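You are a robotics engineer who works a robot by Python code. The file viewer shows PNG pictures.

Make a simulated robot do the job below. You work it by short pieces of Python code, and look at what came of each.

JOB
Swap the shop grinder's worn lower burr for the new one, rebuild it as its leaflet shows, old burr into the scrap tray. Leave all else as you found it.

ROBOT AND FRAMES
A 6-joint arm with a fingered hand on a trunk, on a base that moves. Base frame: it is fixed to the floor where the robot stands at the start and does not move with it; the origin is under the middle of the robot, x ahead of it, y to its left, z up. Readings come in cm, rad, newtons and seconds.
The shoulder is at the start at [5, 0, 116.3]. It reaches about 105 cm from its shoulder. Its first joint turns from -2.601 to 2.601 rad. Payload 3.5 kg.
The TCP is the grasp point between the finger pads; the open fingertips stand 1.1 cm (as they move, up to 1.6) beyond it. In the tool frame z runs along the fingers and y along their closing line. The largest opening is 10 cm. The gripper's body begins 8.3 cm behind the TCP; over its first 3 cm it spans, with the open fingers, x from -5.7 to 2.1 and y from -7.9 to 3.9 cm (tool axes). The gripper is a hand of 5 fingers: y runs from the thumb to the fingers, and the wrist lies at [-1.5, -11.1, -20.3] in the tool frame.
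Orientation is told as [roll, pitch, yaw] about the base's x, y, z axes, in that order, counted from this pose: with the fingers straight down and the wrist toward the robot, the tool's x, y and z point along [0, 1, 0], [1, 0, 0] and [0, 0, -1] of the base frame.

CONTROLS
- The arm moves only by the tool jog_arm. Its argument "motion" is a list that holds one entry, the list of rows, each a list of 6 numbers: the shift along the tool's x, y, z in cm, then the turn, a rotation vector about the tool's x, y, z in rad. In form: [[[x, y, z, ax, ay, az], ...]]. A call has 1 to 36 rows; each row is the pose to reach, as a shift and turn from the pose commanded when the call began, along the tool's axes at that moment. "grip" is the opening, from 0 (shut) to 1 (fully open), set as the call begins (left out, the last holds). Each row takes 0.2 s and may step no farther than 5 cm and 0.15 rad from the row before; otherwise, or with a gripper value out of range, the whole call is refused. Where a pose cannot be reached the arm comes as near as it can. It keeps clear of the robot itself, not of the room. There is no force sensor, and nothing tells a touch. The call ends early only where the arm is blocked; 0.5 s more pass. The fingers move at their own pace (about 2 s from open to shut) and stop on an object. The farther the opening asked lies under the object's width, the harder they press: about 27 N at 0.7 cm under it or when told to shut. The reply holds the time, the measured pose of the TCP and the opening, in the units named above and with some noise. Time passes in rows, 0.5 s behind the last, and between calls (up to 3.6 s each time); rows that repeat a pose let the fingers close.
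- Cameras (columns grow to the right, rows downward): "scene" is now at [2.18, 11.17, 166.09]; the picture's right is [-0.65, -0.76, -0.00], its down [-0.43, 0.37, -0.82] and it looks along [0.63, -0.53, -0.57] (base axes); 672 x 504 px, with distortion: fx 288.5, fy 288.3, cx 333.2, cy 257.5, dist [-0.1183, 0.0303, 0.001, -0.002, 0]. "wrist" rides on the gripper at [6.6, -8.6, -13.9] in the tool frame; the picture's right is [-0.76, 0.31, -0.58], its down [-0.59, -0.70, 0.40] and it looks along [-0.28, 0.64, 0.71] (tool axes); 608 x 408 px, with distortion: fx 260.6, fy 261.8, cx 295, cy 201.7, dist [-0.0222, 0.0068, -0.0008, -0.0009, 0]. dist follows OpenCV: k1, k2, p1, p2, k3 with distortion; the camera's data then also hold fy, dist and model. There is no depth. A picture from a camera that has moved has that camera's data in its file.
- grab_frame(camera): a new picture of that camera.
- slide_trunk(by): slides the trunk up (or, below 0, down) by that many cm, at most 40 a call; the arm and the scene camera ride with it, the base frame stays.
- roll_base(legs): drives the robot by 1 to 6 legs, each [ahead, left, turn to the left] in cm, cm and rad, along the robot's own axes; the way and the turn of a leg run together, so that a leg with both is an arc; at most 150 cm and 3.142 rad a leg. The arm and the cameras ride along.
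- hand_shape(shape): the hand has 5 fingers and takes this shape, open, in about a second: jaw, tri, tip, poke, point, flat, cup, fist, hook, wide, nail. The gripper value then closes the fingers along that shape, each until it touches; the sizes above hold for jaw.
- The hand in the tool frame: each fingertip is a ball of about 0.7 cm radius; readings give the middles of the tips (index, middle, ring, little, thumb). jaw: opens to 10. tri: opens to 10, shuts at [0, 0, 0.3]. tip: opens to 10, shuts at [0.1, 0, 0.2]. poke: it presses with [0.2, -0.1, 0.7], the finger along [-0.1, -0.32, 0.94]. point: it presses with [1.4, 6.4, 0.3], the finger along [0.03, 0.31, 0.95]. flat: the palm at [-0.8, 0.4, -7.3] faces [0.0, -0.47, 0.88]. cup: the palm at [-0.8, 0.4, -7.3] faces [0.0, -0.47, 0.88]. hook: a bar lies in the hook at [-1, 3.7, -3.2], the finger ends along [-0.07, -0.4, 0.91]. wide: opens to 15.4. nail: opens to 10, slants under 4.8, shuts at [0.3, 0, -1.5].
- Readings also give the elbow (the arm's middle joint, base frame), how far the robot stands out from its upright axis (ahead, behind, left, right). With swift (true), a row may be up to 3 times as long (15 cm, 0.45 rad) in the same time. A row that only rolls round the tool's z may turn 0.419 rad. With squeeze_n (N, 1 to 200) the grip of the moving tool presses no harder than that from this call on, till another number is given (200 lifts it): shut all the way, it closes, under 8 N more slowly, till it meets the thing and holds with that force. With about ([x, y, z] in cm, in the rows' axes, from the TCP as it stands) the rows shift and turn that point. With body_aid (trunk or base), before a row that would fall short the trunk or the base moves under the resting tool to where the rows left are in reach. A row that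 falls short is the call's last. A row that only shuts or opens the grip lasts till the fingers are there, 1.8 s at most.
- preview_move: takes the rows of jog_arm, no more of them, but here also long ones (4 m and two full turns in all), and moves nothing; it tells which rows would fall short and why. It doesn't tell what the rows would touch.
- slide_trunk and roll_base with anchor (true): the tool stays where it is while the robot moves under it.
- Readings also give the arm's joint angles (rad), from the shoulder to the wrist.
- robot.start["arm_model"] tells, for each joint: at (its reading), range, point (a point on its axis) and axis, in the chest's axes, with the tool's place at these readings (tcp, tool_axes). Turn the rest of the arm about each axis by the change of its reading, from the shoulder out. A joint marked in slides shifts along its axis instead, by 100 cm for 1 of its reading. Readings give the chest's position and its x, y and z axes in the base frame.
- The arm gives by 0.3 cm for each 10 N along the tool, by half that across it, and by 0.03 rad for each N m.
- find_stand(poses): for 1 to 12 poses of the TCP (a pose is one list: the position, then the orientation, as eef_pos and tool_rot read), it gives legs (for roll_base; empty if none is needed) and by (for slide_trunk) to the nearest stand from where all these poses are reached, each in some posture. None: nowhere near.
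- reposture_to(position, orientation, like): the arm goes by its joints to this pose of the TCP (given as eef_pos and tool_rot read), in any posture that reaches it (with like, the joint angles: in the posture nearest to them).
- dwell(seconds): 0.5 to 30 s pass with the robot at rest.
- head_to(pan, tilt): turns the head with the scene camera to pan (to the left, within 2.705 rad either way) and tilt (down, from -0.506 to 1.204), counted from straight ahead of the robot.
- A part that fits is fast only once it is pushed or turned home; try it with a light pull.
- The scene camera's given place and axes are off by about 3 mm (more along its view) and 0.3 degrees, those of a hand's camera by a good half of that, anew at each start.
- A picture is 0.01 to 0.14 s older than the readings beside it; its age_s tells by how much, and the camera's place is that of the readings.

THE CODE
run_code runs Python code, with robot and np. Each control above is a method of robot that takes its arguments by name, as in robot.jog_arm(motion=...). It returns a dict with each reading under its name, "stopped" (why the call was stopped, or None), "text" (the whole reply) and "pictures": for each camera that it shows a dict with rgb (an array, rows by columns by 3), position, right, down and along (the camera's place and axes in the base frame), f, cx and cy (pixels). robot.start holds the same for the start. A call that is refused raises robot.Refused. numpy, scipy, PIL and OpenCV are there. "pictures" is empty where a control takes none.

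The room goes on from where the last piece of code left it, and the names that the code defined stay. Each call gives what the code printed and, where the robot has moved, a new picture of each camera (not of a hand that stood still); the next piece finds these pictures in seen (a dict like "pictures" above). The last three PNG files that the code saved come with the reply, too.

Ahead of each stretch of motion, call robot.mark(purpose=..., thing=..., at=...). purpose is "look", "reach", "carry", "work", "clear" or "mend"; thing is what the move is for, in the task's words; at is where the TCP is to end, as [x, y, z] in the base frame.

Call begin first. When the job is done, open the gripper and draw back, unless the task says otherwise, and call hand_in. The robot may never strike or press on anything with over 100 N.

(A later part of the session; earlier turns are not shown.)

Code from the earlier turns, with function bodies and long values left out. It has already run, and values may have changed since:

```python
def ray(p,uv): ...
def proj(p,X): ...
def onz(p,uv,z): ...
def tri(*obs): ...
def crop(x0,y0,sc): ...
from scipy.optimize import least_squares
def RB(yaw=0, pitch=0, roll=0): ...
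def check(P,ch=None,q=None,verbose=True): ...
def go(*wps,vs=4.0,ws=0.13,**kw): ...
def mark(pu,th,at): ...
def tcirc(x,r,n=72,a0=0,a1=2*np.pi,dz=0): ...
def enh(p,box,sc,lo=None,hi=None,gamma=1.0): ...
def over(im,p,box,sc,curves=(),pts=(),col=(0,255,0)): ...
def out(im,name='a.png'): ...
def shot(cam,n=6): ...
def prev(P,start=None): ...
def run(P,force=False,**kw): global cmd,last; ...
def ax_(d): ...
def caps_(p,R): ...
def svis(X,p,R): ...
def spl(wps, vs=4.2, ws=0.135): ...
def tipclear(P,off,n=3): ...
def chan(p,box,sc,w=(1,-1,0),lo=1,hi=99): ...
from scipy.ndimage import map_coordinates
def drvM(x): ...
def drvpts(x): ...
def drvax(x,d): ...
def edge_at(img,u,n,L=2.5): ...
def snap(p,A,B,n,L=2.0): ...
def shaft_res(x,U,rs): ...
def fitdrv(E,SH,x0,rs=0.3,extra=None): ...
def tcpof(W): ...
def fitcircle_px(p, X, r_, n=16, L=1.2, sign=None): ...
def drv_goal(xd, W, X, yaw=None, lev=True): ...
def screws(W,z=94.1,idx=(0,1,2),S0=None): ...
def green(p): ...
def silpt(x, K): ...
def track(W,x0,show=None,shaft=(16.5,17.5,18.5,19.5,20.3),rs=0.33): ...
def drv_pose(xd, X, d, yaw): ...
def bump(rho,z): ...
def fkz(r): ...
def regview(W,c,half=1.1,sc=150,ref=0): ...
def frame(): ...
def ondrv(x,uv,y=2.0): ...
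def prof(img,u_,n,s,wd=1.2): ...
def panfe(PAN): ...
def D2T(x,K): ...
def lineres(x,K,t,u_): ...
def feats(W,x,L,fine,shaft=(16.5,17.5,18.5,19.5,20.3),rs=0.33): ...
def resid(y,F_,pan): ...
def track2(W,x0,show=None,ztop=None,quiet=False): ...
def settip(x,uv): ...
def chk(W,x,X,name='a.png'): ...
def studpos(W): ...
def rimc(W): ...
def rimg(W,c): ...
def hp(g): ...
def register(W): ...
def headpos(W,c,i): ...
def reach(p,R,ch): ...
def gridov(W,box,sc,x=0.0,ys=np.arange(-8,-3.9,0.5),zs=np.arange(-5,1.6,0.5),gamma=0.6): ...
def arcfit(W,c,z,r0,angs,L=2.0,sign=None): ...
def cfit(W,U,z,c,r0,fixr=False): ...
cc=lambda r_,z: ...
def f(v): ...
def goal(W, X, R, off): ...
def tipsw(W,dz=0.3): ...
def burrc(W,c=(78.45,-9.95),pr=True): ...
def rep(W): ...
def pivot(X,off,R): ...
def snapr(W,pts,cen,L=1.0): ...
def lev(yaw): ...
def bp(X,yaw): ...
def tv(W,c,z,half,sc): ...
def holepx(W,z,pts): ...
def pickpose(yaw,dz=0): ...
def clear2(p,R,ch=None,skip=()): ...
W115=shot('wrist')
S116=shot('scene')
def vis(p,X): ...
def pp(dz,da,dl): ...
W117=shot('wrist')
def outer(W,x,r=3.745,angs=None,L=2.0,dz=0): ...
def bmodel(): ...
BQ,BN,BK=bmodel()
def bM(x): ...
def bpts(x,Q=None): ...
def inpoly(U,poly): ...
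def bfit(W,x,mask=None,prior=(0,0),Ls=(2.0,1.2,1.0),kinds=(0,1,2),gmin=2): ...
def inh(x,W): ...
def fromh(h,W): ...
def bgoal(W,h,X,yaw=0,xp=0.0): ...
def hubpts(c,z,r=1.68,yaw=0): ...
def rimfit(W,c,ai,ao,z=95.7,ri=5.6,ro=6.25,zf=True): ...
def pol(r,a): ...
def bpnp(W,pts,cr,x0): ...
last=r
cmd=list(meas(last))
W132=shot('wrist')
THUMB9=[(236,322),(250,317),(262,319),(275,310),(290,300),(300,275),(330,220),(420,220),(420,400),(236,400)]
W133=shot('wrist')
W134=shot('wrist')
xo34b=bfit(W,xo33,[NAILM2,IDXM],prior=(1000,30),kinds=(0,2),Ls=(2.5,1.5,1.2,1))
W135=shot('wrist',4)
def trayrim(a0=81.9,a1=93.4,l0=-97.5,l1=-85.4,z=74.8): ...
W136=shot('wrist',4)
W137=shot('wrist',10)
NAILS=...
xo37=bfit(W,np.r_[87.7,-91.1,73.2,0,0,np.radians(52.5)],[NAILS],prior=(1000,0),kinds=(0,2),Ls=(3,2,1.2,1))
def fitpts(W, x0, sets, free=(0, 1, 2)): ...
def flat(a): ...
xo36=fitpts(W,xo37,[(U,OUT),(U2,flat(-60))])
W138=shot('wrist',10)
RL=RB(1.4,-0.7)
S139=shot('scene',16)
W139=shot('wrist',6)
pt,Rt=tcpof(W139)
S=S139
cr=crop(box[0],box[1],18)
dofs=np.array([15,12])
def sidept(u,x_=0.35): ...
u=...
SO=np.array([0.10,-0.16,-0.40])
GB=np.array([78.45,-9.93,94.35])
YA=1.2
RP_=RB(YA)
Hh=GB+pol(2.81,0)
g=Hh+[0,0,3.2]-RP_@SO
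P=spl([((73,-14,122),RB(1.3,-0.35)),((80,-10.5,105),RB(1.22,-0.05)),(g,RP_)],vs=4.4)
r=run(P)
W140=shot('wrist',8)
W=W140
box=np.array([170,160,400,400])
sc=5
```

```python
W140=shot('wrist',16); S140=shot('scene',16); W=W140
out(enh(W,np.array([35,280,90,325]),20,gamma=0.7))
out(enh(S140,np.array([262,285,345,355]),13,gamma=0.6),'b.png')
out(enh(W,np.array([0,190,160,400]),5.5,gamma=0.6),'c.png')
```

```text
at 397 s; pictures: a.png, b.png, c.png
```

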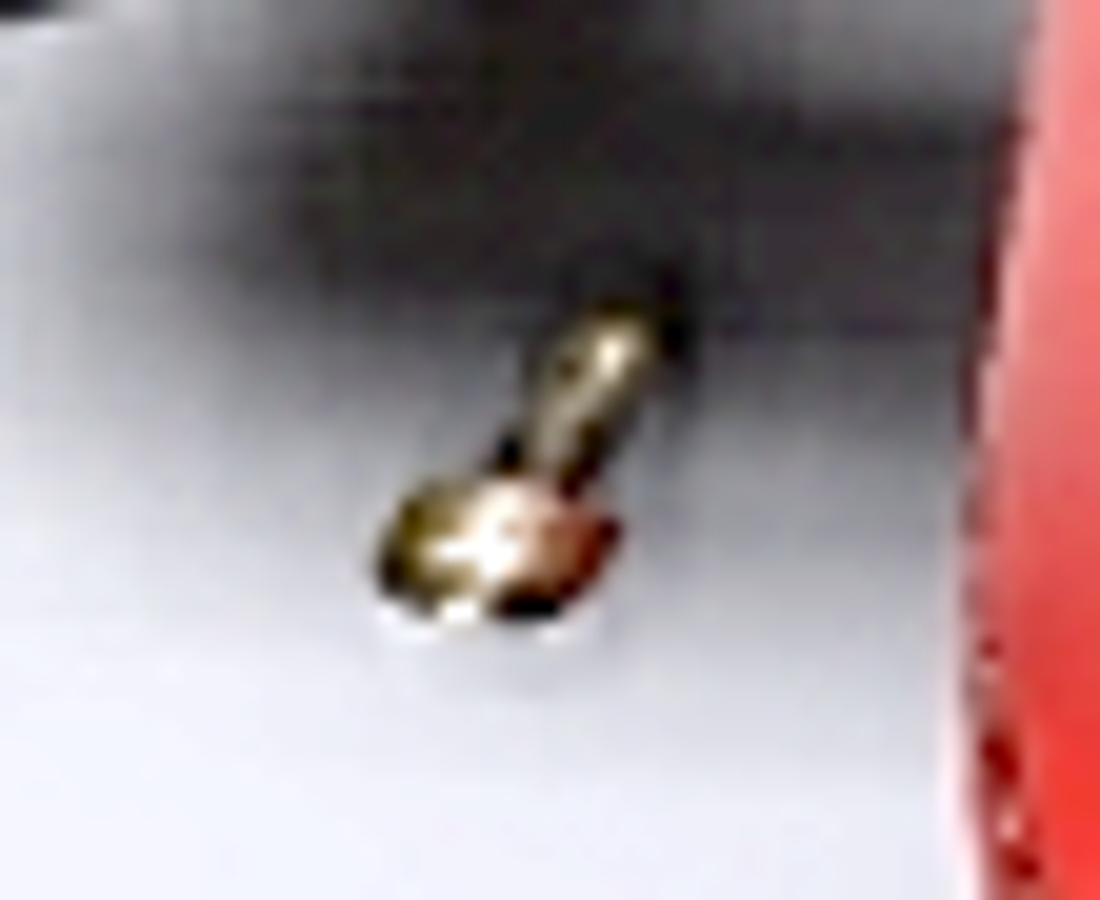

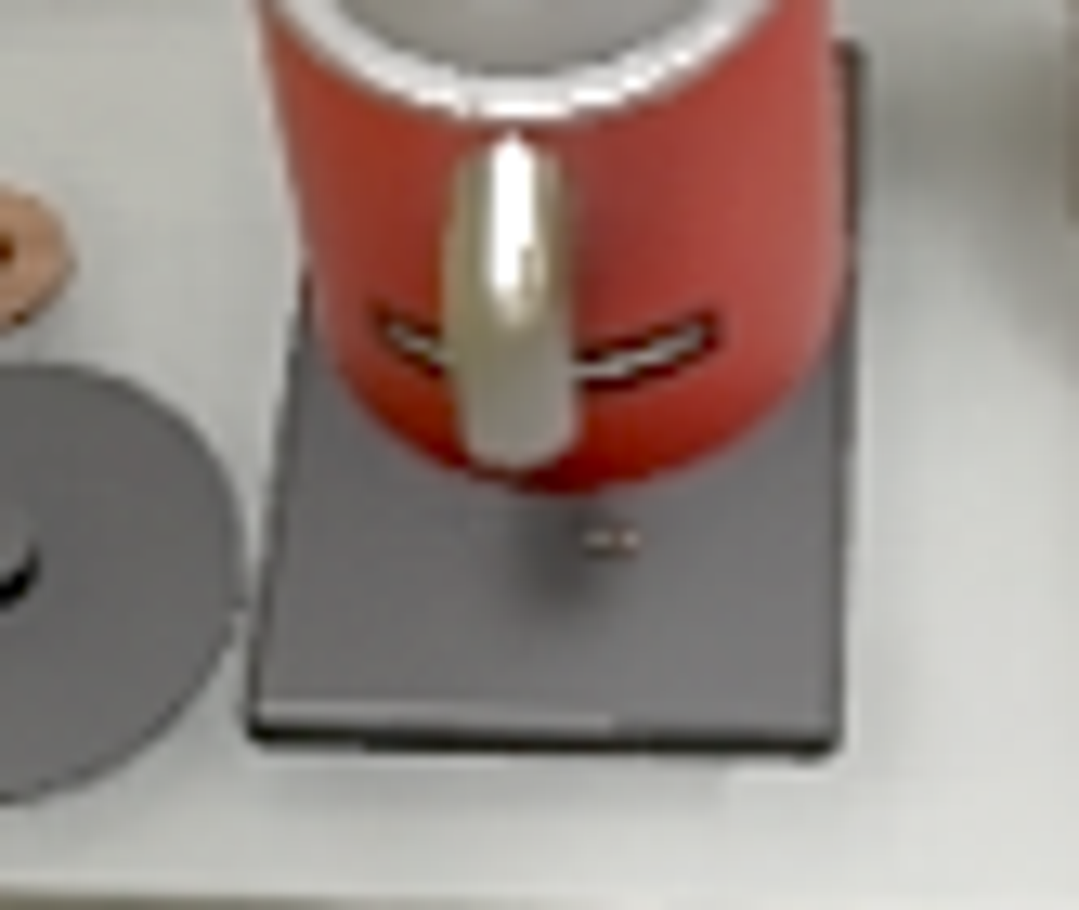

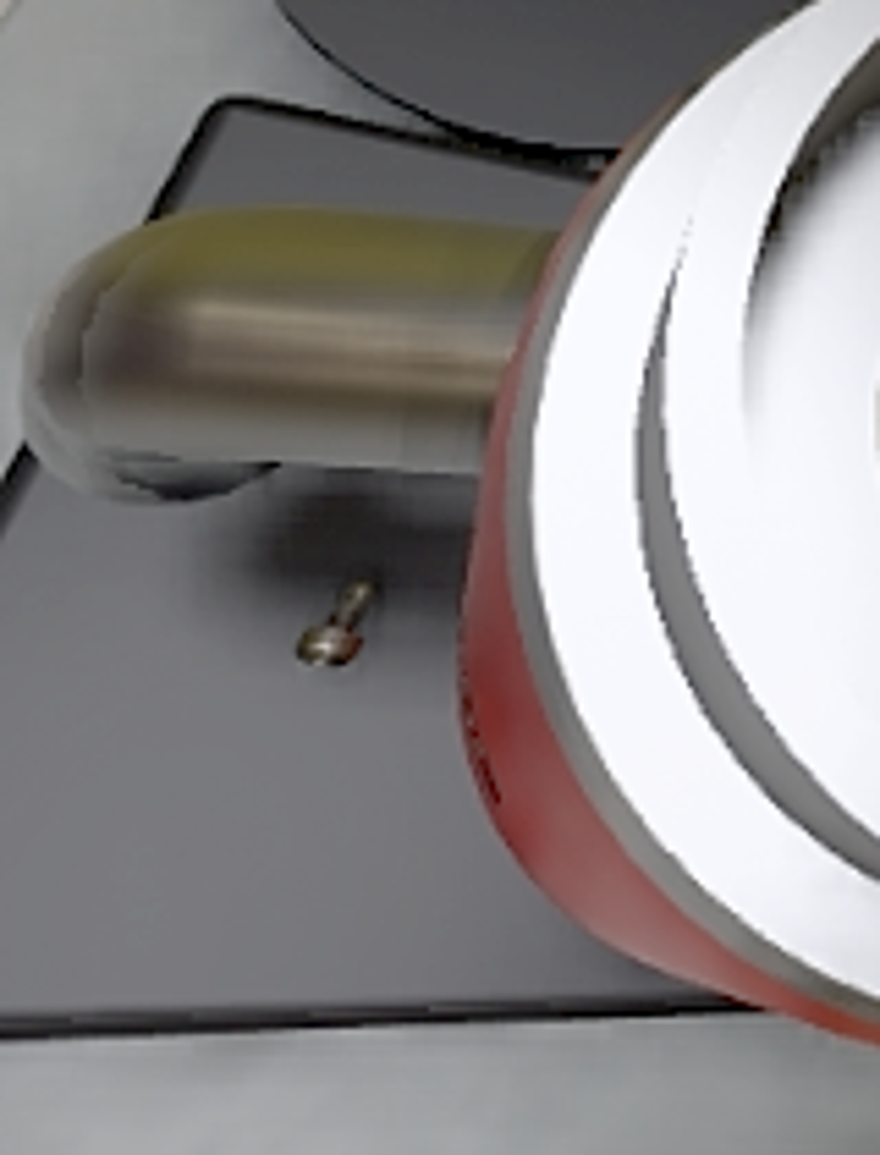

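```python
cw=crop(35,280,20); cs=crop(262,285,13); cc=crop(0,190,5.5)
Hd=tri((W140,cw(497,548)),(S140,cs(627,545))); Tp=tri((W140,cw(622,330)),(S140,cs(588,540))); print('head',Hd,'tip',Tp)
print('plate corner FL',tri((W140,cc(222,105)),(S140,cs(252,722))))
for z in (73.0,73.3,73.6):
    print(z,'head',onz(W140,cw(497,548),z+0.4).round(2),'tip',onz(W140,cw(625,322),z+0.2).round(2),'FL',onz(W140,cc(222,105),z).round(2),'edgeR',onz(W140,cc(20,1017),z).round(2),onz(W140,cc(700,997),z).round(2), 'S: FL',onz(S140,cs(252,722),z).round(2),'FR',onz(S140,cs(835,735),z).round(2),'BR',onz(S140,cs(857,42),z).round(2),'bodyfront',onz(S140,cs(570,492),z).round(2))
print(W140['position'],S140['position'])
# side pictures from earlier
out(enh(S116,np.array([325,262,392,362]),10,gamma=0.6))
S0s=[k for k in globals() if k[0]=='S' and k[1:].rstrip('b').isdigit()]; print([(k,globals()[k]['position'].round(0).tolist()) for k in S0s[:12]])
```

```text
head (array([ 69.114, -11.997,  74.819]), [0.2, 0.2]) tip (array([ 69.246, -10.917,  74.793]), [0.22, 0.22])
plate corner FL (array([63.842, -2.168, 74.045]), [0.24, 0.24])
73.0 head [ 68.99 -12.08  73.4 ] tip [ 69.11 -10.91  73.2 ] FL [63.57 -2.06 73.  ] edgeR [ 67.07 -17.95  73.  ] [ 76.94 -17.87  73.  ] S: FL [64.41 -1.72 73.  ] FR [ 64.43 -17.69  73.  ] BR [ 87.53 -17.54  73.  ] bodyfront [71.71 -9.87 73.  ]
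73.3 head [ 69.02 -12.1   73.7 ] tip [ 69.13 -10.94  73.5 ] FL [63.64 -2.16 73.3 ] edgeR [ 67.11 -17.93  73.3 ] [ 76.9  -17.85  73.3 ] S: FL [64.27 -1.78 73.3 ] FR [ 64.3 -17.7  73.3] BR [ 87.32 -17.55  73.3 ] bodyfront [71.54 -9.91 73.3 ]
73.6 head [ 69.05 -12.13  74.  ] tip [ 69.16 -10.98  73.8 ] FL [63.71 -2.26 73.6 ] edgeR [ 67.15 -17.91  73.6 ] [ 76.86 -17.84  73.6 ] S: FL [64.13 -1.84 73.6 ] FR [ 64.16 -17.71  73.6 ] BR [ 87.11 -17.56  73.6 ] bodyfront [71.38 -9.94 73.6 ]
[ 72.354 -15.365 111.186] [ 20.112 -21.065 168.72 ]
[('S0', [2.0, 11.0, 166.0]), ('S1', [2.0, 11.0, 166.0]), ('S2', [13.0, -26.0, 164.0]), ('S1b', [-1.0, 11.0, 166.0]), ('S2b', [20.0, -21.0, 164.0]), ('S3', [20.0, -21.0, 169.0]), ('S4', [20.0, -21.0, 169.0]), ('S5', [20.0, -21.0, 169.0]), ('S6', [20.0, -21.0, 169.0]), ('S7', [20.0, -21.0, 169.0]), ('S8', [20.0, -21.0, 169.0]), ('S9', [20.0, -21.0, 169.0])]
at 397 s; pictures: a.png
```

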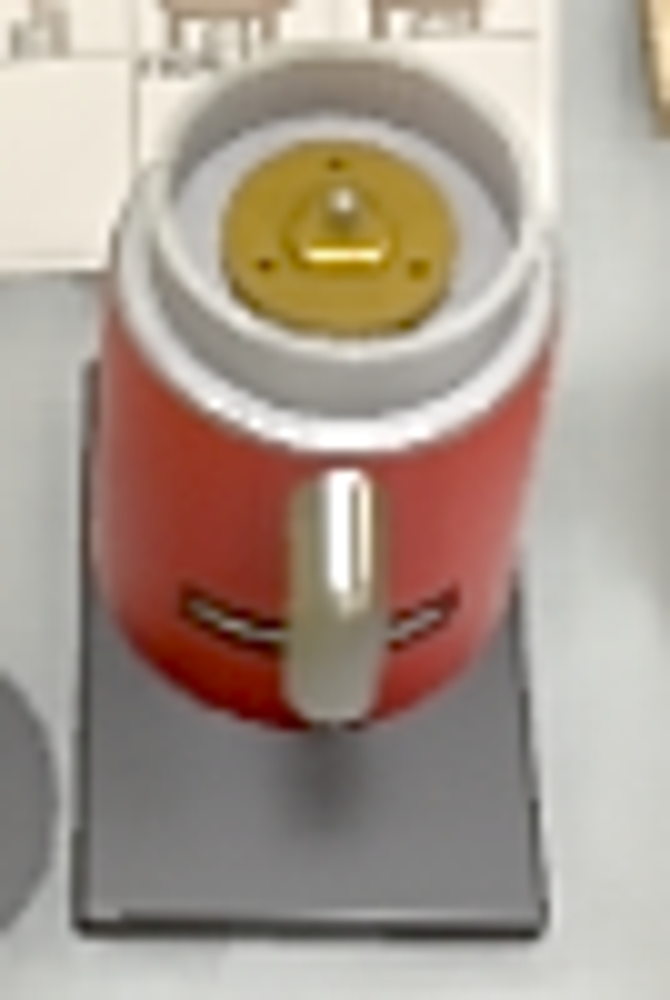

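```python
ims=[enh(w_,np.array([268,208,322,290]),7,gamma=0.5) for w_ in (W136,W137,W138,W139,W140)]
out(np.hstack(ims),'a.png')
ims=[enh(w_,np.array([225,315,275,370]),12,gamma=0.5) for w_ in (W117,W132,W115)]
out(np.hstack(ims),'b.png')
ims=[enh(w_,np.array([292,165,345,220]),11,gamma=0.5) for w_ in (W117,W132,W115)]
out(np.hstack(ims),'c.png')
```

```text
at 397 s; pictures: a.png, b.png, c.png
```

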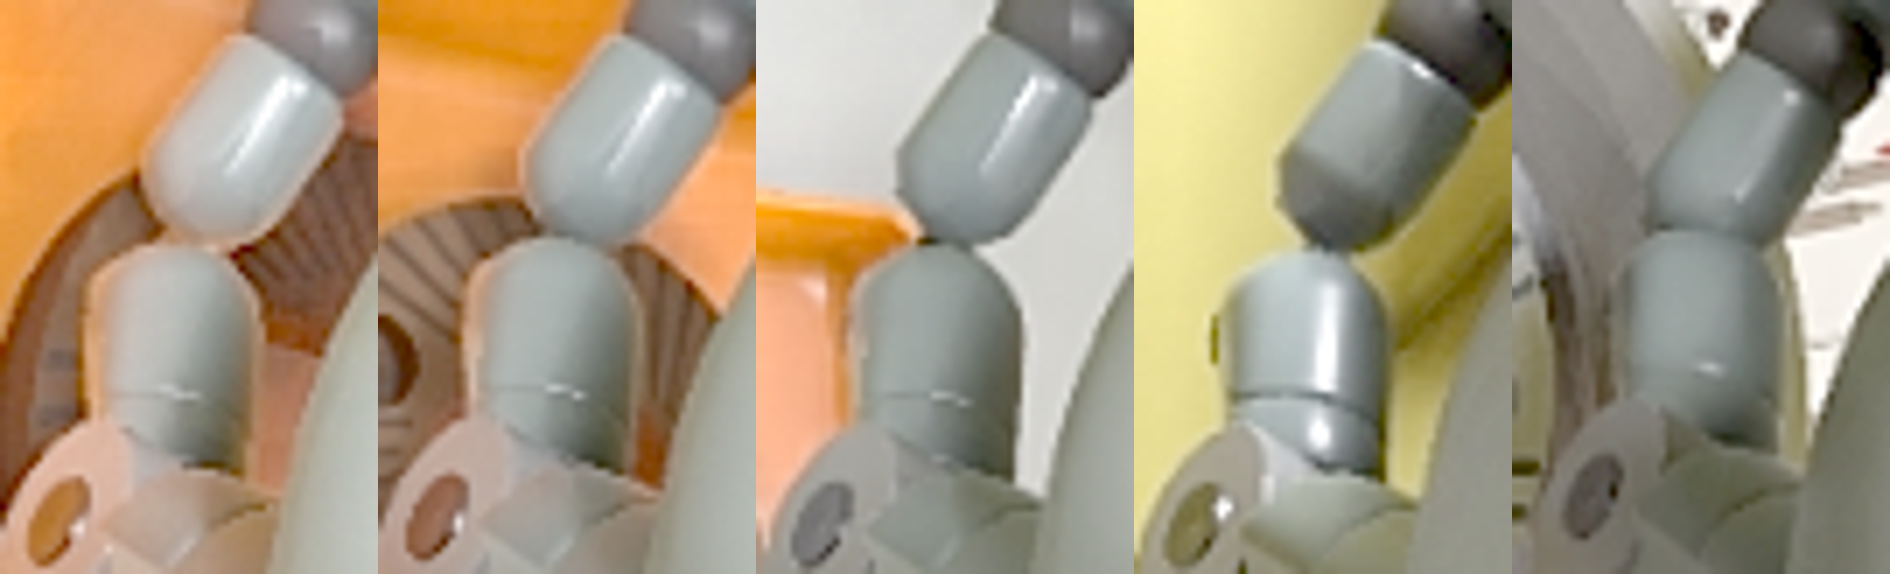

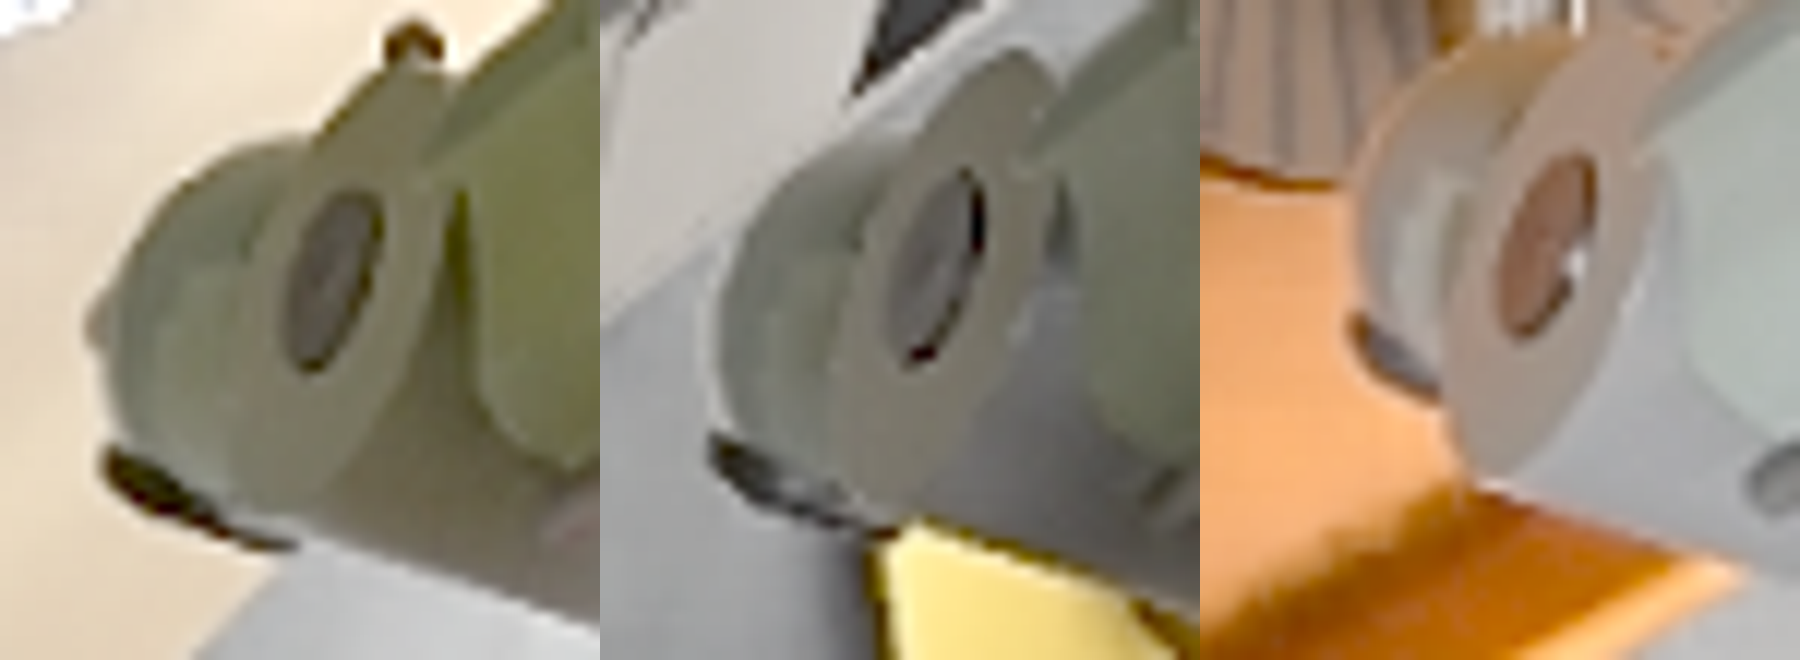

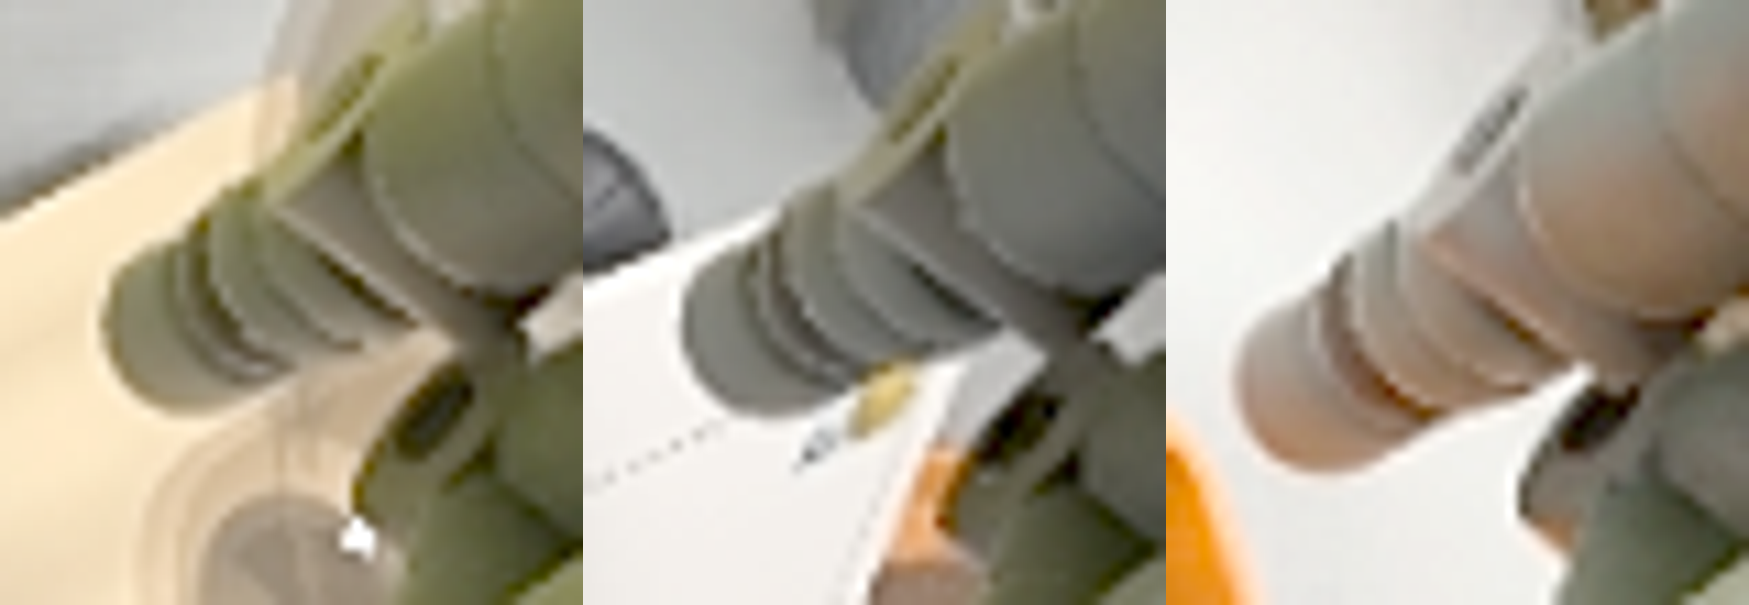

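```python
W=W140
xr40=rimfit(W,(78.45,-9.93),np.r_[30:140:6,-75:-40:5],np.r_[35:130:6,-75:-45:5],z=95.6,ri=5.62,ro=6.23)
xb40=bfit(W,np.r_[xr40[:2],xr40[2]-1.25,0,0,0],[NAILS],prior=(1000,0),Ls=(1.5,1.2,1.0)); print('burr-rim',xb40[:3]-xr40[:3])
SB=bpts(xo37,np.array([pol(2.81,-120)]))[0]; SC_=bpts(xo37,np.array([pol(2.81,120)]))[0]; print(SB,SC_)
RBs=RB(-0.6); SO2=np.array([0.38,-0.12,-0.40])
g=SB+[0,0,2.4]-RBs@SO2
P=spl([((81.6,-11,102),RB(1.15)),((82,-22,106),RB(0.85)),((84,-50,106),RB(0.15)),((86.5,-72,105),RB(-0.3)),((88,-86,97),RB(-0.55)),((88.6,-93,85),RBs),(g,RBs)],vs=4.7,ws=0.145)
check(P); print(len(P),prev(P)[0],sorted(clear2(p,R)[0] for p,R in P)[:3])
```

```text
rim [78.541 -9.908 95.667] 0.24
 ri [5.64 5.55 5.62 5.62 5.61 5.62 5.61 5.61 5.62 5.63 5.64 5.62 5.63 5.63 5.62 5.63 5.61 5.62 5.63 5.62 5.62 5.63 5.62 5.61 5.62 5.61]
 ro [6.35 6.23 6.22 6.22 6.22 6.22 6.22 6.26 6.2  6.22 6.25 6.24 6.22 6.24 6.2  6.21 6.21 6.25 6.23 6.23 6.25 6.22]
bfit [78.491 -9.929 94.402] tilt [-0.  0.] yaw -0.5 n 118 rms 0.4
burr-rim [-0.05  -0.021 -1.265]
[ 88.802 -93.843  72.955] [ 84.82  -91.045  72.955]
23 / 24 [ 88.687 -94.224  74.955] q [ 0.755  1.245  0.     0.324  0.146 -0.609 -0.227]  []
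24 True [(3.8, 'grinder', 'thumb'), (5.8, 'shop', 'index'), (6.2, 'shop', 'index')]
at 397 s; pictures: scene, wrist
```

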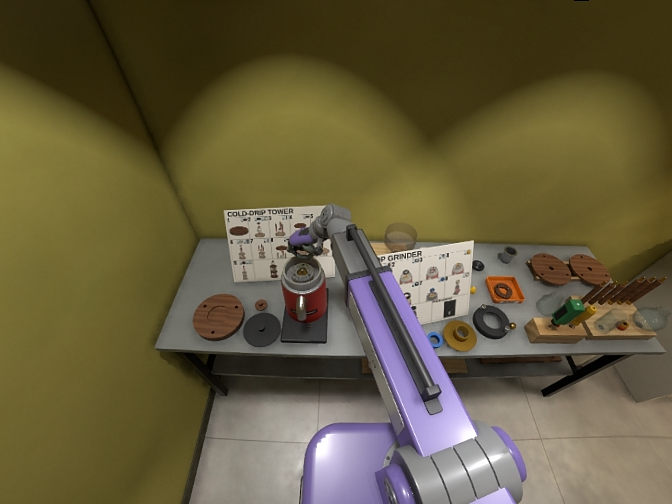

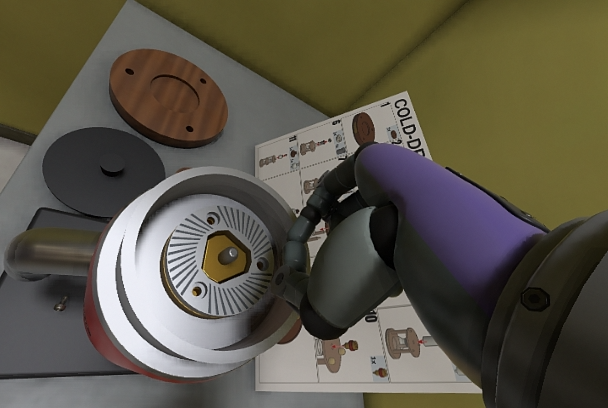

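```python
mark('reach','burr screw',g-[0,0,2.4])
r=run(P,grip=0.19); print(r['fingertips'])
W141=shot('wrist',8); W=W141
box=np.array([215,195,345,360]); sc=7
out(over(enh(W,box,sc,gamma=0.6),W,box,sc,[bpts(xo37)],[SB+[0,0,0.45]]))
```

```text
t 402.6 pos [ 89.045 -94.594  74.8  ] err [ 0.359 -0.37  -0.155] rerr [ 0. -5.  0.] gap 1.87 q [0.754, 1.246, 0.0, 0.328, 0.145, -0.606, -0.225]
[[0.27, 1.69, -1.39], [-0.84, -1.16, -3.31], [-2.36, -1.71, -4.03], [-3.34, -1.62, -4.92], [0.21, -1.68, -1.49]]
at 403 s; pictures: scene, wrist, a.png
```

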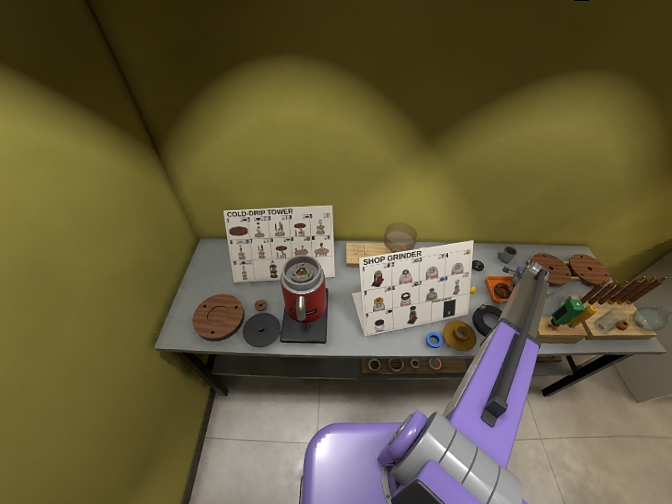

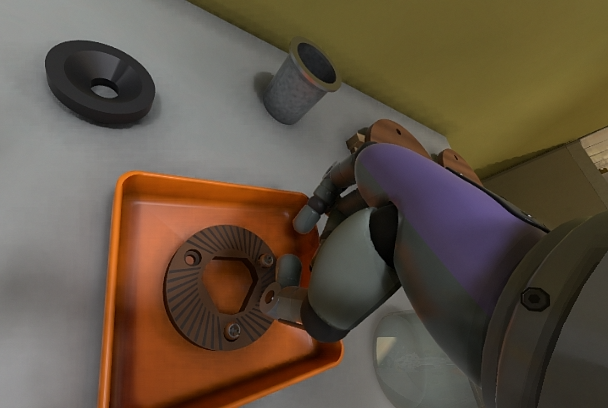

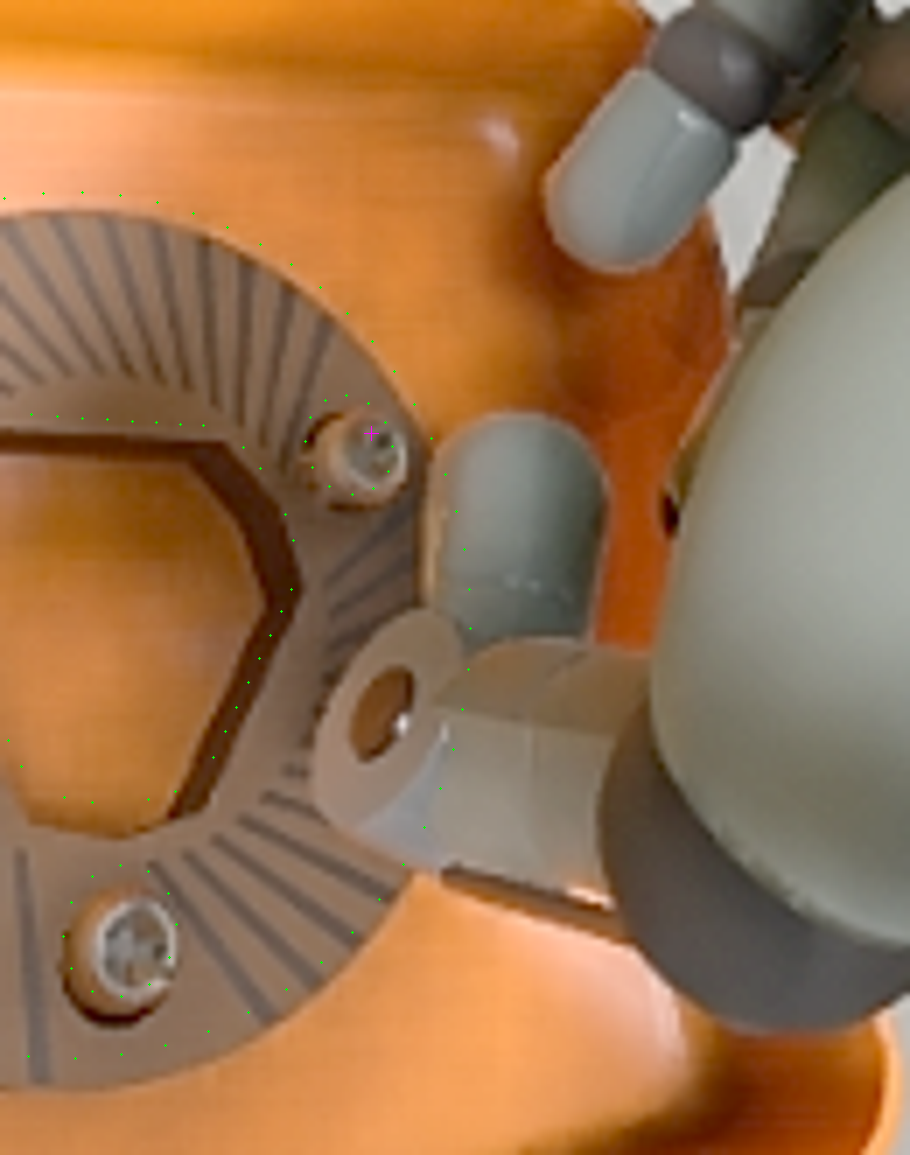

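```python
NAILO=[(257,300),(264,286),(273,280),(274,258),(284,252),(298,254),(304,262),(312,246),(290,232),(292,215),(312,190),(420,190),(420,345),(315,345),(303,331),(277,322),(262,314)]
xo41=bfit(W141,xo37+[-0.2,0,0,0,0,0],[NAILO],prior=(1000,0),kinds=(0,1),Ls=(3,2,1.2,1))
xo41=bfit(W141,xo41,[NAILO],prior=(1000,0),kinds=(0,1),Ls=(1.2,1))
def holetool(W,x,a): 
    Hh=bpts(x,np.array([pol(2.81,a)]))[0]; pt,Rt=tcpof(W); return Rt.T@(Hh-pt),Hh
ht,Hh=holetool(W141,xo41,-120); print(ht,Hh)
W=W141; box=np.array([245,240,295,285]); out(over(enh(W,box,16,gamma=0.6),W,box,16,[bpts(xo41),tcirc(np.r_[Hh+[0,0,0.45],0,0],0.39,24)],[Hh+[0,0,0.45]]),'b.png')
d=cmd[1]@(ht-SO2-[0,0,0.6]); print(d)
r=go((cmd[0]+d*[1,1,0.6],cmd[1]),(cmd[0]+d,cmd[1]),vs=1.2)
W142=shot('wrist',8); W=W142
xo42=bfit(W,xo41,[NAILO],prior=(1000,0),kinds=(0,1),Ls=(3,2,1.2,1)); xo42=bfit(W,xo42,[NAILO],prior=(1000,0),kinds=(0,1),Ls=(1.2,1))
ht,Hh=holetool(W,xo42,-120); print(ht,Hh)
box=np.array([215,195,345,360]); sc=7
out(over(enh(W,box,sc,gamma=0.6),W,box,sc,[bpts(xo42)],[Hh+[0,0,0.45]]))
```

```text
bfit [ 87.391 -91.185  73.117] tilt [-0. -0.] yaw 58.6 n 74 rms 0.37
bfit [ 87.39  -91.182  73.118] tilt [0. 0.] yaw 58.4 n 75 rms 0.38
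[ 0.7   -0.602  1.905] [ 88.728 -93.653  73.118]
[-0.217  0.537 -1.705]
t 403.6 pos [ 88.549 -93.729  73.29 ] err [ 0.08  -0.042  0.04 ] rerr [ 0. -5.  0.] gap 1.87 q [0.749, 1.223, 0.0, 0.325, 0.145, -0.583, -0.223]
bfit [ 87.547 -91.088  73.338] tilt [0. 0.] yaw 55.9 n 46 rms 0.39
bfit [ 87.612 -91.126  73.217] tilt [ 0. -0.] yaw 55.4 n 48 rms 0.41
[0.172 0.154 0.315] [ 88.816 -93.665  73.217]
at 404 s; pictures: scene, wrist, b.png, a.png
```

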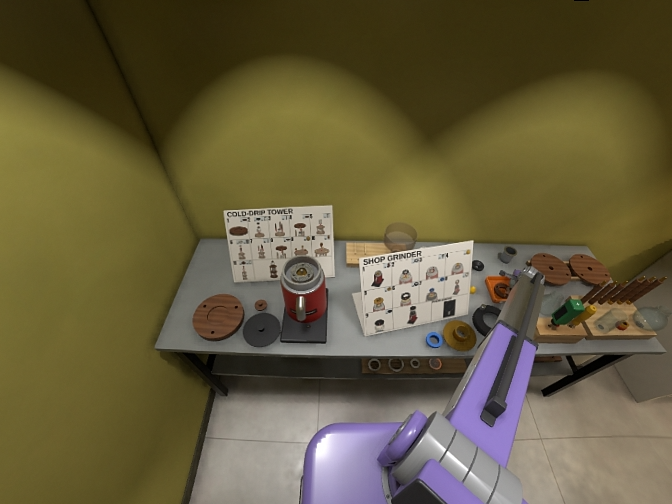

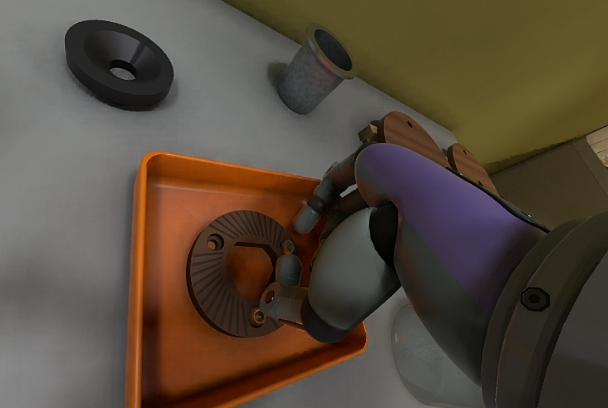

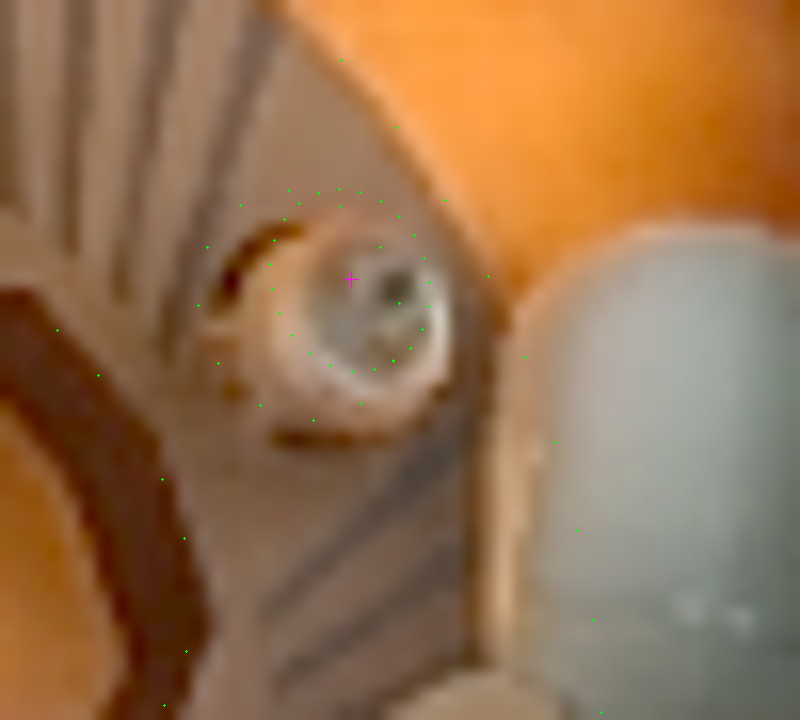

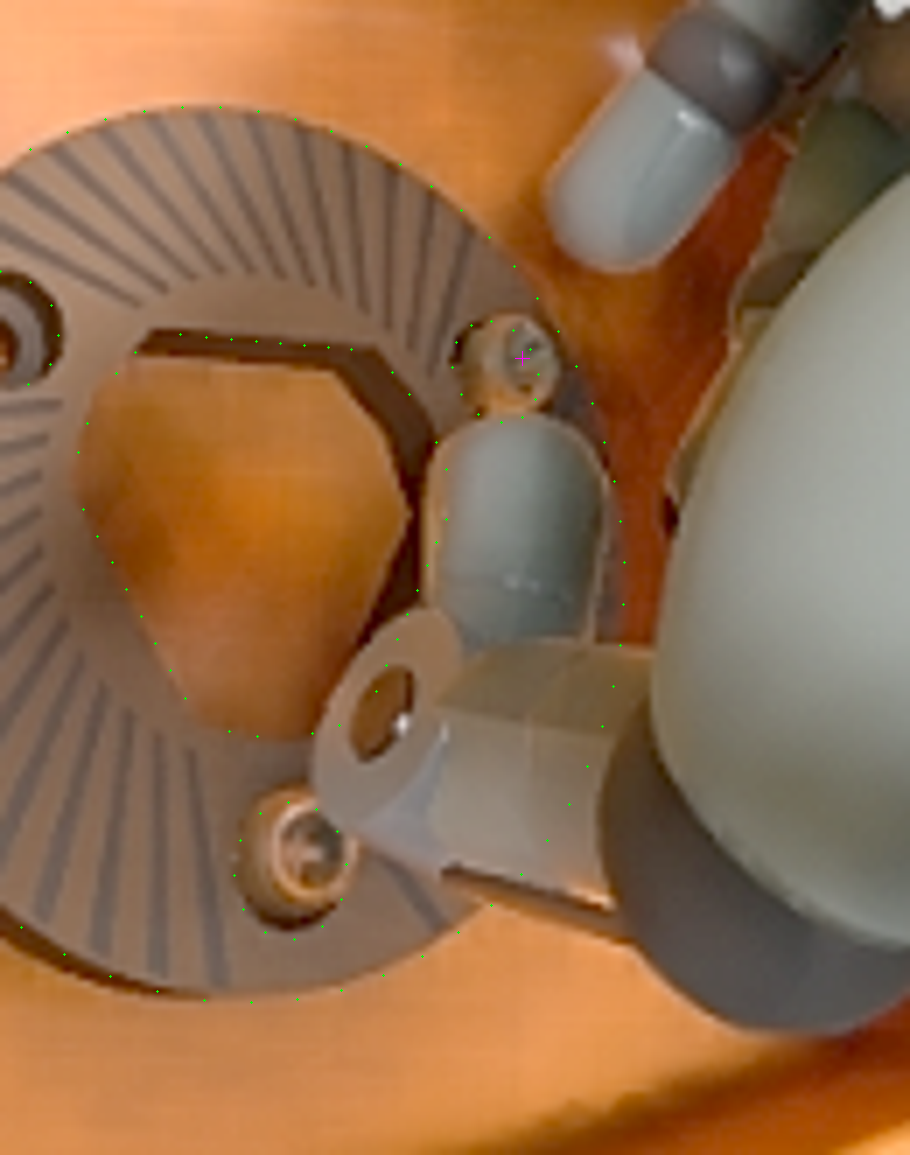

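```python
def ofit(W,x,mask,th=0.8,Ls=(4,2,1.5),freeth=False,pr=True):
    x=np.array(x,float); im=W['rgb'].astype(float); R_=np.log(im[...,0]+8)
    sel=BK<2; Q=BQ[sel].copy(); N=BN[sel].copy(); N[BK[sel]==1]*=-1   # N points away from the metal
    for L in Ls:
        M=bM(x); vis_=((W['position']-bpts(x,Q))*(N@M.T)).sum(1)>0   # wall faces the camera -> the outline is the bottom edge
        mk=lambda t:Q-np.outer(vis_,[0,0,t])
        U=proj(W,bpts(x,mk(th))); T=proj(W,bpts(x,mk(th)+0.01*np.cross([0,0,1],N)))-U; T/=np.linalg.norm(T,axis=1)[:,None]; Nn=np.c_[T[:,1],-T[:,0]]
        Nn*=np.sign(((proj(W,bpts(x,mk(th)+0.01*N))-U)*Nn).sum(1))[:,None]
        ok=np.ones(len(U),bool)
        for m in mask: ok&=~inpoly(U,m)&~inpoly(U+3*Nn,m)&~inpoly(U-2*Nn,m)
        s=np.arange(-L,L+.01,0.1); Ue=[];G=[]
        for u,n in zip(U,Nn):
            X=u+s[:,None]*n; v=map_coordinates(im[...,0],[X[:,1],X[:,0]],order=3,mode='nearest'); g=np.gradient(v); i=np.argmax(g); Ue.append(X[i]); G.append(g[i]*10 if 0<i<len(s)-1 else 0)
        Ue=np.array(Ue); ok&=np.array(G)>8
        def f(y):
            xx=np.r_[y[:3],0,0,y[3]]; return np.r_[((proj(W,bpts(xx,mk(y[4])))-Ue)*Nn).sum(1)[ok],(0.1 if freeth else 300)*(y[4]-th)]
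        o=least_squares(f,np.r_[x[:3],x[5],th],loss='soft_l1',f_scale=0.3); x=np.r_[o.x[:3],0,0,o.x[3]]; th=o.x[4] if freeth else th
    if pr: print('ofit',x[:3],'yaw',np.degrees(x[5]).round(1),'th',round(th,3),'n',ok.sum(),'rms',np.sqrt(np.mean(o.fun**2)).round(2))
    return x
for nm,W,m in (('115',W115,[THUMB9]),('133',W133,[NAILO]),('137',W137,[NAILS]),('138',W138,[NAILS]),('141',W141,[NAILO]),('142',W142,[NAILO])):
    x=ofit(W,np.r_[87.6,-91.2,73.1,0,0,0.96],m,Ls=(5,3,1.5,1.5),freeth=True); print(nm,tcpof(W)[0],holetool(W,x,0)[0],holetool(W,x,-120)[0])
```

```text
ofit [ 87.758 -91.158  73.196] yaw 53.7 th 0.69 n 81 rms 0.2
115 [ 88.489 -91.651  79.629] [ 2.605 -1.253  6.443] [-1.2    1.783  6.423]
ofit [ 87.71  -91.096  73.154] yaw 53.3 th 0.701 n 50 rms 0.17
133 [ 88.731 -89.23   78.804] [0.724 0.215 5.652] [-3.085  3.244  5.628]
ofit [ 87.288 -90.199  74.467] yaw 98.0 th 0.724 n 0 rms 0.0
137 [ 89.19  -89.073  75.705] [ 0.506 -2.782  1.241] [-1.661  1.576  1.237]
ofit [ 87.676 -91.095  73.071] yaw 55.0 th 0.664 n 90 rms 0.18
138 [ 87.964 -88.268  87.087] [ 0.149  1.415 14.016] [-4.306  3.373 14.007]
ofit [ 87.388 -91.156  73.121] yaw 55.3 th 0.699 n 83 rms 0.25
141 [ 88.828 -94.575  75.021] [ 4.815 -3.105  1.912] [ 0.588 -0.692  1.902]
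ofit [ 87.639 -91.15   73.153] yaw 54.4 th 0.732 n 63 rms 0.21
142 [ 88.591 -93.721  73.531] [ 4.395 -2.173  0.383] [0.127 0.165 0.378]
at 404 s; pictures: none, as the robot has not moved
```

```python
for nm,W,m,x0 in (('134',W134,[NAILO],xo34b),('135',W135,[NAILO],xo36),('136',W136,[NAILS],xo36),('137',W137,[NAILS],xo37)):
    x0=x0.copy(); x0[5]=np.radians(54.5)
    x=ofit(W,x0,m,th=0.7,Ls=(2.5,1.5,1.5)); x2=x.copy(); x2[5]=np.radians(54.5); print(nm,tcpof(W)[0],holetool(W,x,0)[0],holetool(W,x2,0)[0])
xo42=ofit(W142,np.r_[87.64,-91.15,73.15,0,0,0.95],[NAILO],th=0.7,Ls=(2,1.5)); ht,Hh=holetool(W142,xo42,-120); print(ht)
W=W142; box=np.array([270,225,310,265]); out(over(enh(W,box,20,gamma=0.6),W,box,20,[bpts(xo42),tcirc(np.r_[Hh+[0,0,0.5],0,0],0.39,24)],[Hh+[0,0,0.5]]),'b.png')
```

```text
ofit [ 87.13  -88.609  76.191] yaw 15.4 th 0.7 n 2 rms 0.0
134 [ 89.572 -89.267  73.394] [ 1.377 -0.369 -2.799] [ 2.303 -2.004 -2.799]
ofit [ 87.862 -91.155  72.699] yaw 49.6 th 0.7 n 19 rms 0.16
135 [ 89.56  -89.035  72.503] [ 0.071  0.101 -0.196] [ 0.122 -0.131 -0.197]
ofit [ 87.408 -89.991  74.382] yaw 28.3 th 0.7 n 1 rms 0.0
136 [ 89.474 -89.035  72.709] [ 0.512  0.206 -1.675] [ 1.009 -0.968 -1.676]
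ofit [ 87.133 -89.628  75.255] yaw 20.5 th 0.7 n 1 rms 0.0
137 [ 89.19  -89.073  75.705] [0.634 0.335 0.449] [ 1.38  -1.132  0.45 ]
ofit [ 87.637 -91.144  73.154] yaw 54.8 th 0.7 n 63 rms 0.23
[0.145 0.169 0.378]
at 404 s; pictures: b.png
```

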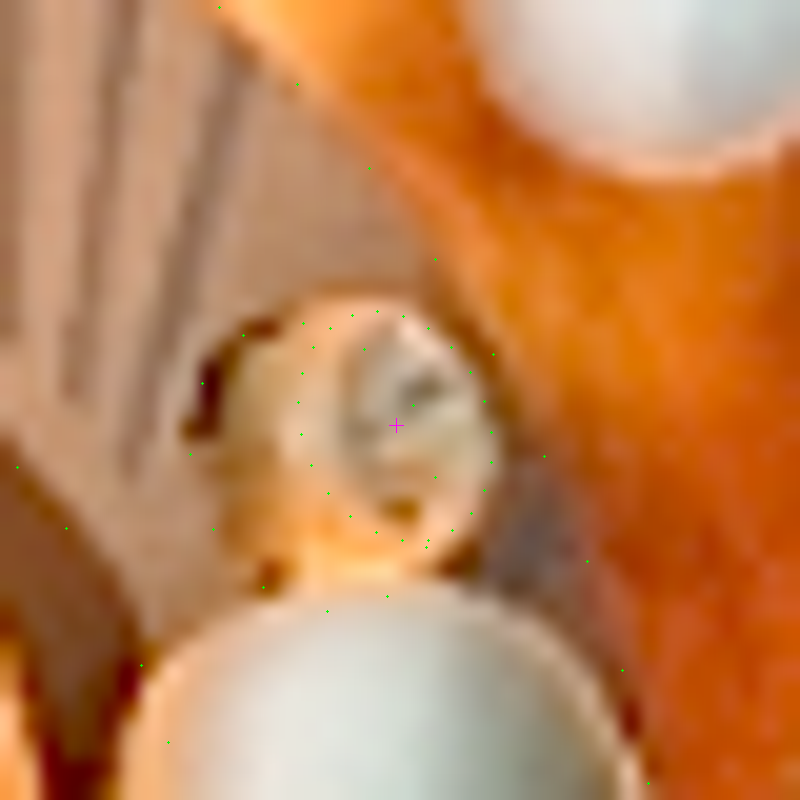

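```python
d=cmd[1]@(ht-SO2+[0,0,0.05]); print(d)
r=go((cmd[0]+d*[1,1,0.45],cmd[1]),(cmd[0]+d,cmd[1]),vs=1.2); print(r['fingertips'])
W143=shot('wrist',8); W=W143
xo43=ofit(W,xo42,[NAILO],th=0.7,Ls=(3,2,1.5)); ht,Hh=holetool(W,xo43,-120); print(ht)
box=np.array([255,205,325,285]); sc=12
out(over(enh(W,box,sc,gamma=0.6),W,box,sc,[bpts(xo43)],[Hh+[0,0,0.5]]))
```

```text
[ 0.106 -0.357 -0.828]
t 404.2 pos [ 88.58  -94.148  72.45 ] err [ 0.004 -0.104  0.028] rerr [ 1. -3.  0.] gap 1.85 q [0.752, 1.216, 0.0, 0.33, 0.15, -0.576, -0.23]
[[0.27, 1.69, -1.39], [-0.84, -1.16, -3.31], [-2.36, -1.71, -4.03], [-3.34, -1.62, -4.92], [0.21, -1.68, -1.49]]
ofit [ 87.618 -91.139  73.032] yaw 56.2 th 0.7 n 58 rms 0.27
[ 0.441 -0.038 -0.42 ]
at 404 s; pictures: scene, wrist, a.png
```

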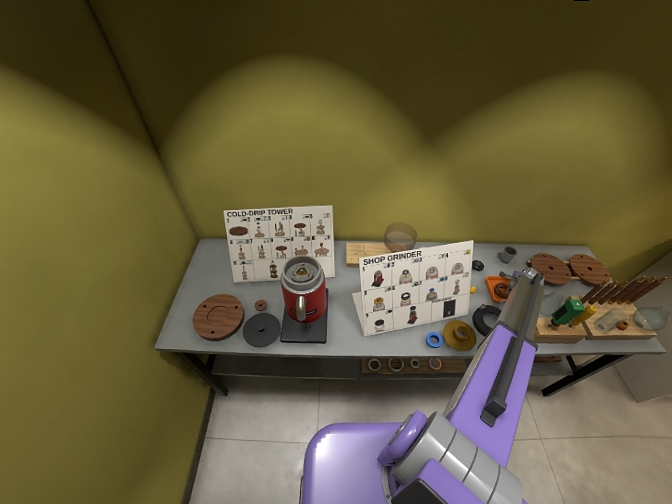

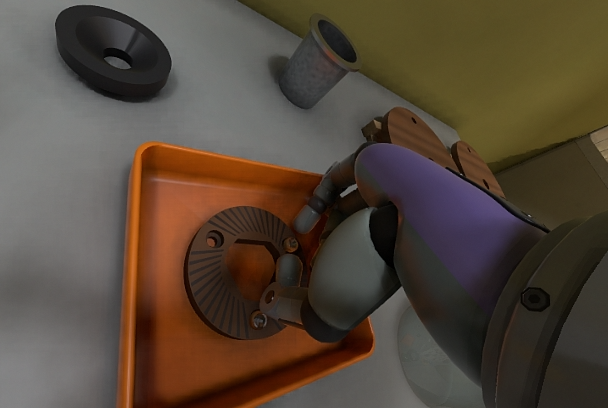

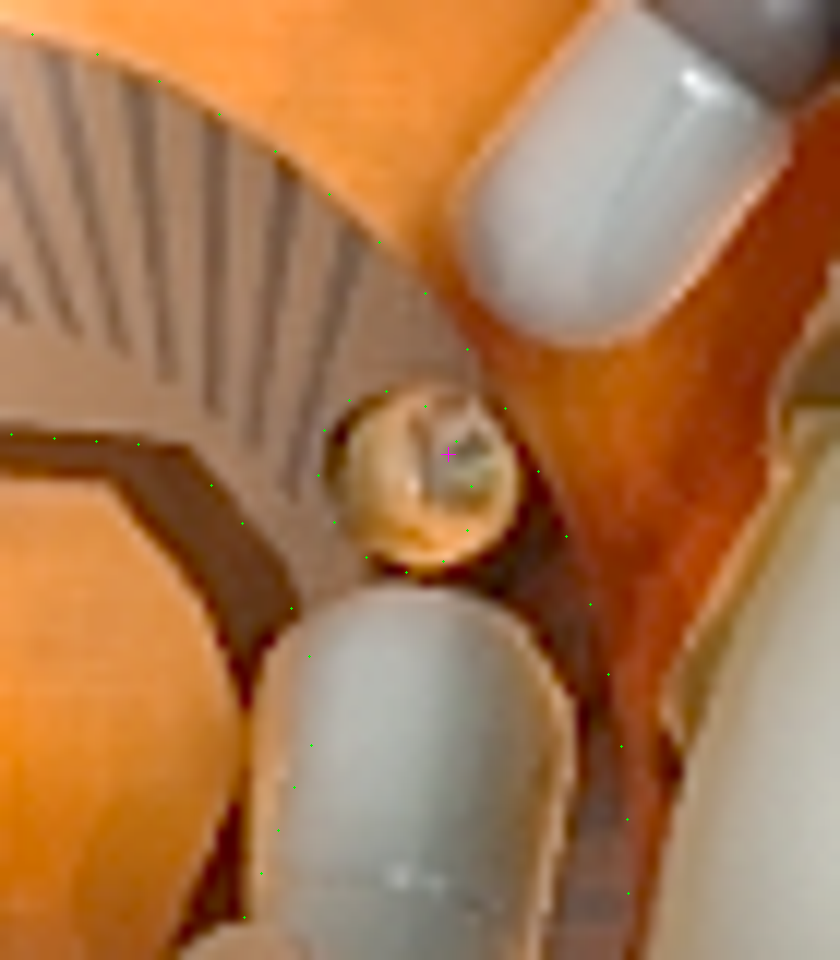

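```python
p0=cmd[0].copy()
r=run([(p0+[0,0,0.2],cmd[1]),(p0+[0,0,0.2],cmd[1]),(p0+[0,0,0.2],cmd[1]),(p0+[0,0,0.05],cmd[1]),(p0+[0,0,-0.12],cmd[1])],grip=0.08); print(r['fingertips'])
W144=shot('wrist',8); W=W144
xo44=ofit(W,xo43,[NAILO,NAILS],th=0.7,Ls=(3,2,1.5)); ht,Hh=holetool(W,xo44,-120); print(ht)
out(over(enh(W,box,sc,gamma=0.6),W,box,sc,[bpts(xo44)],[Hh+[0,0,0.5]]))
```

```text
t 405.7 pos [ 88.582 -94.085  72.58 ] err [ 0.006 -0.041  0.278] rerr [ 0. -5.  0.] gap 0.88 q [0.752, 1.216, 0.0, 0.33, 0.152, -0.576, -0.232]
[[0.42, 1.16, -1.55], [-0.94, -1.25, -3.25], [-2.41, -1.67, -4.02], [-3.44, -1.5, -4.94], [0.18, -1.18, -1.51]]
ofit [ 87.598 -91.201  73.   ] yaw 55.8 th 0.7 n 58 rms 0.32
[ 0.461 -0.017 -0.397]
at 406 s; pictures: scene, wrist, a.png
```

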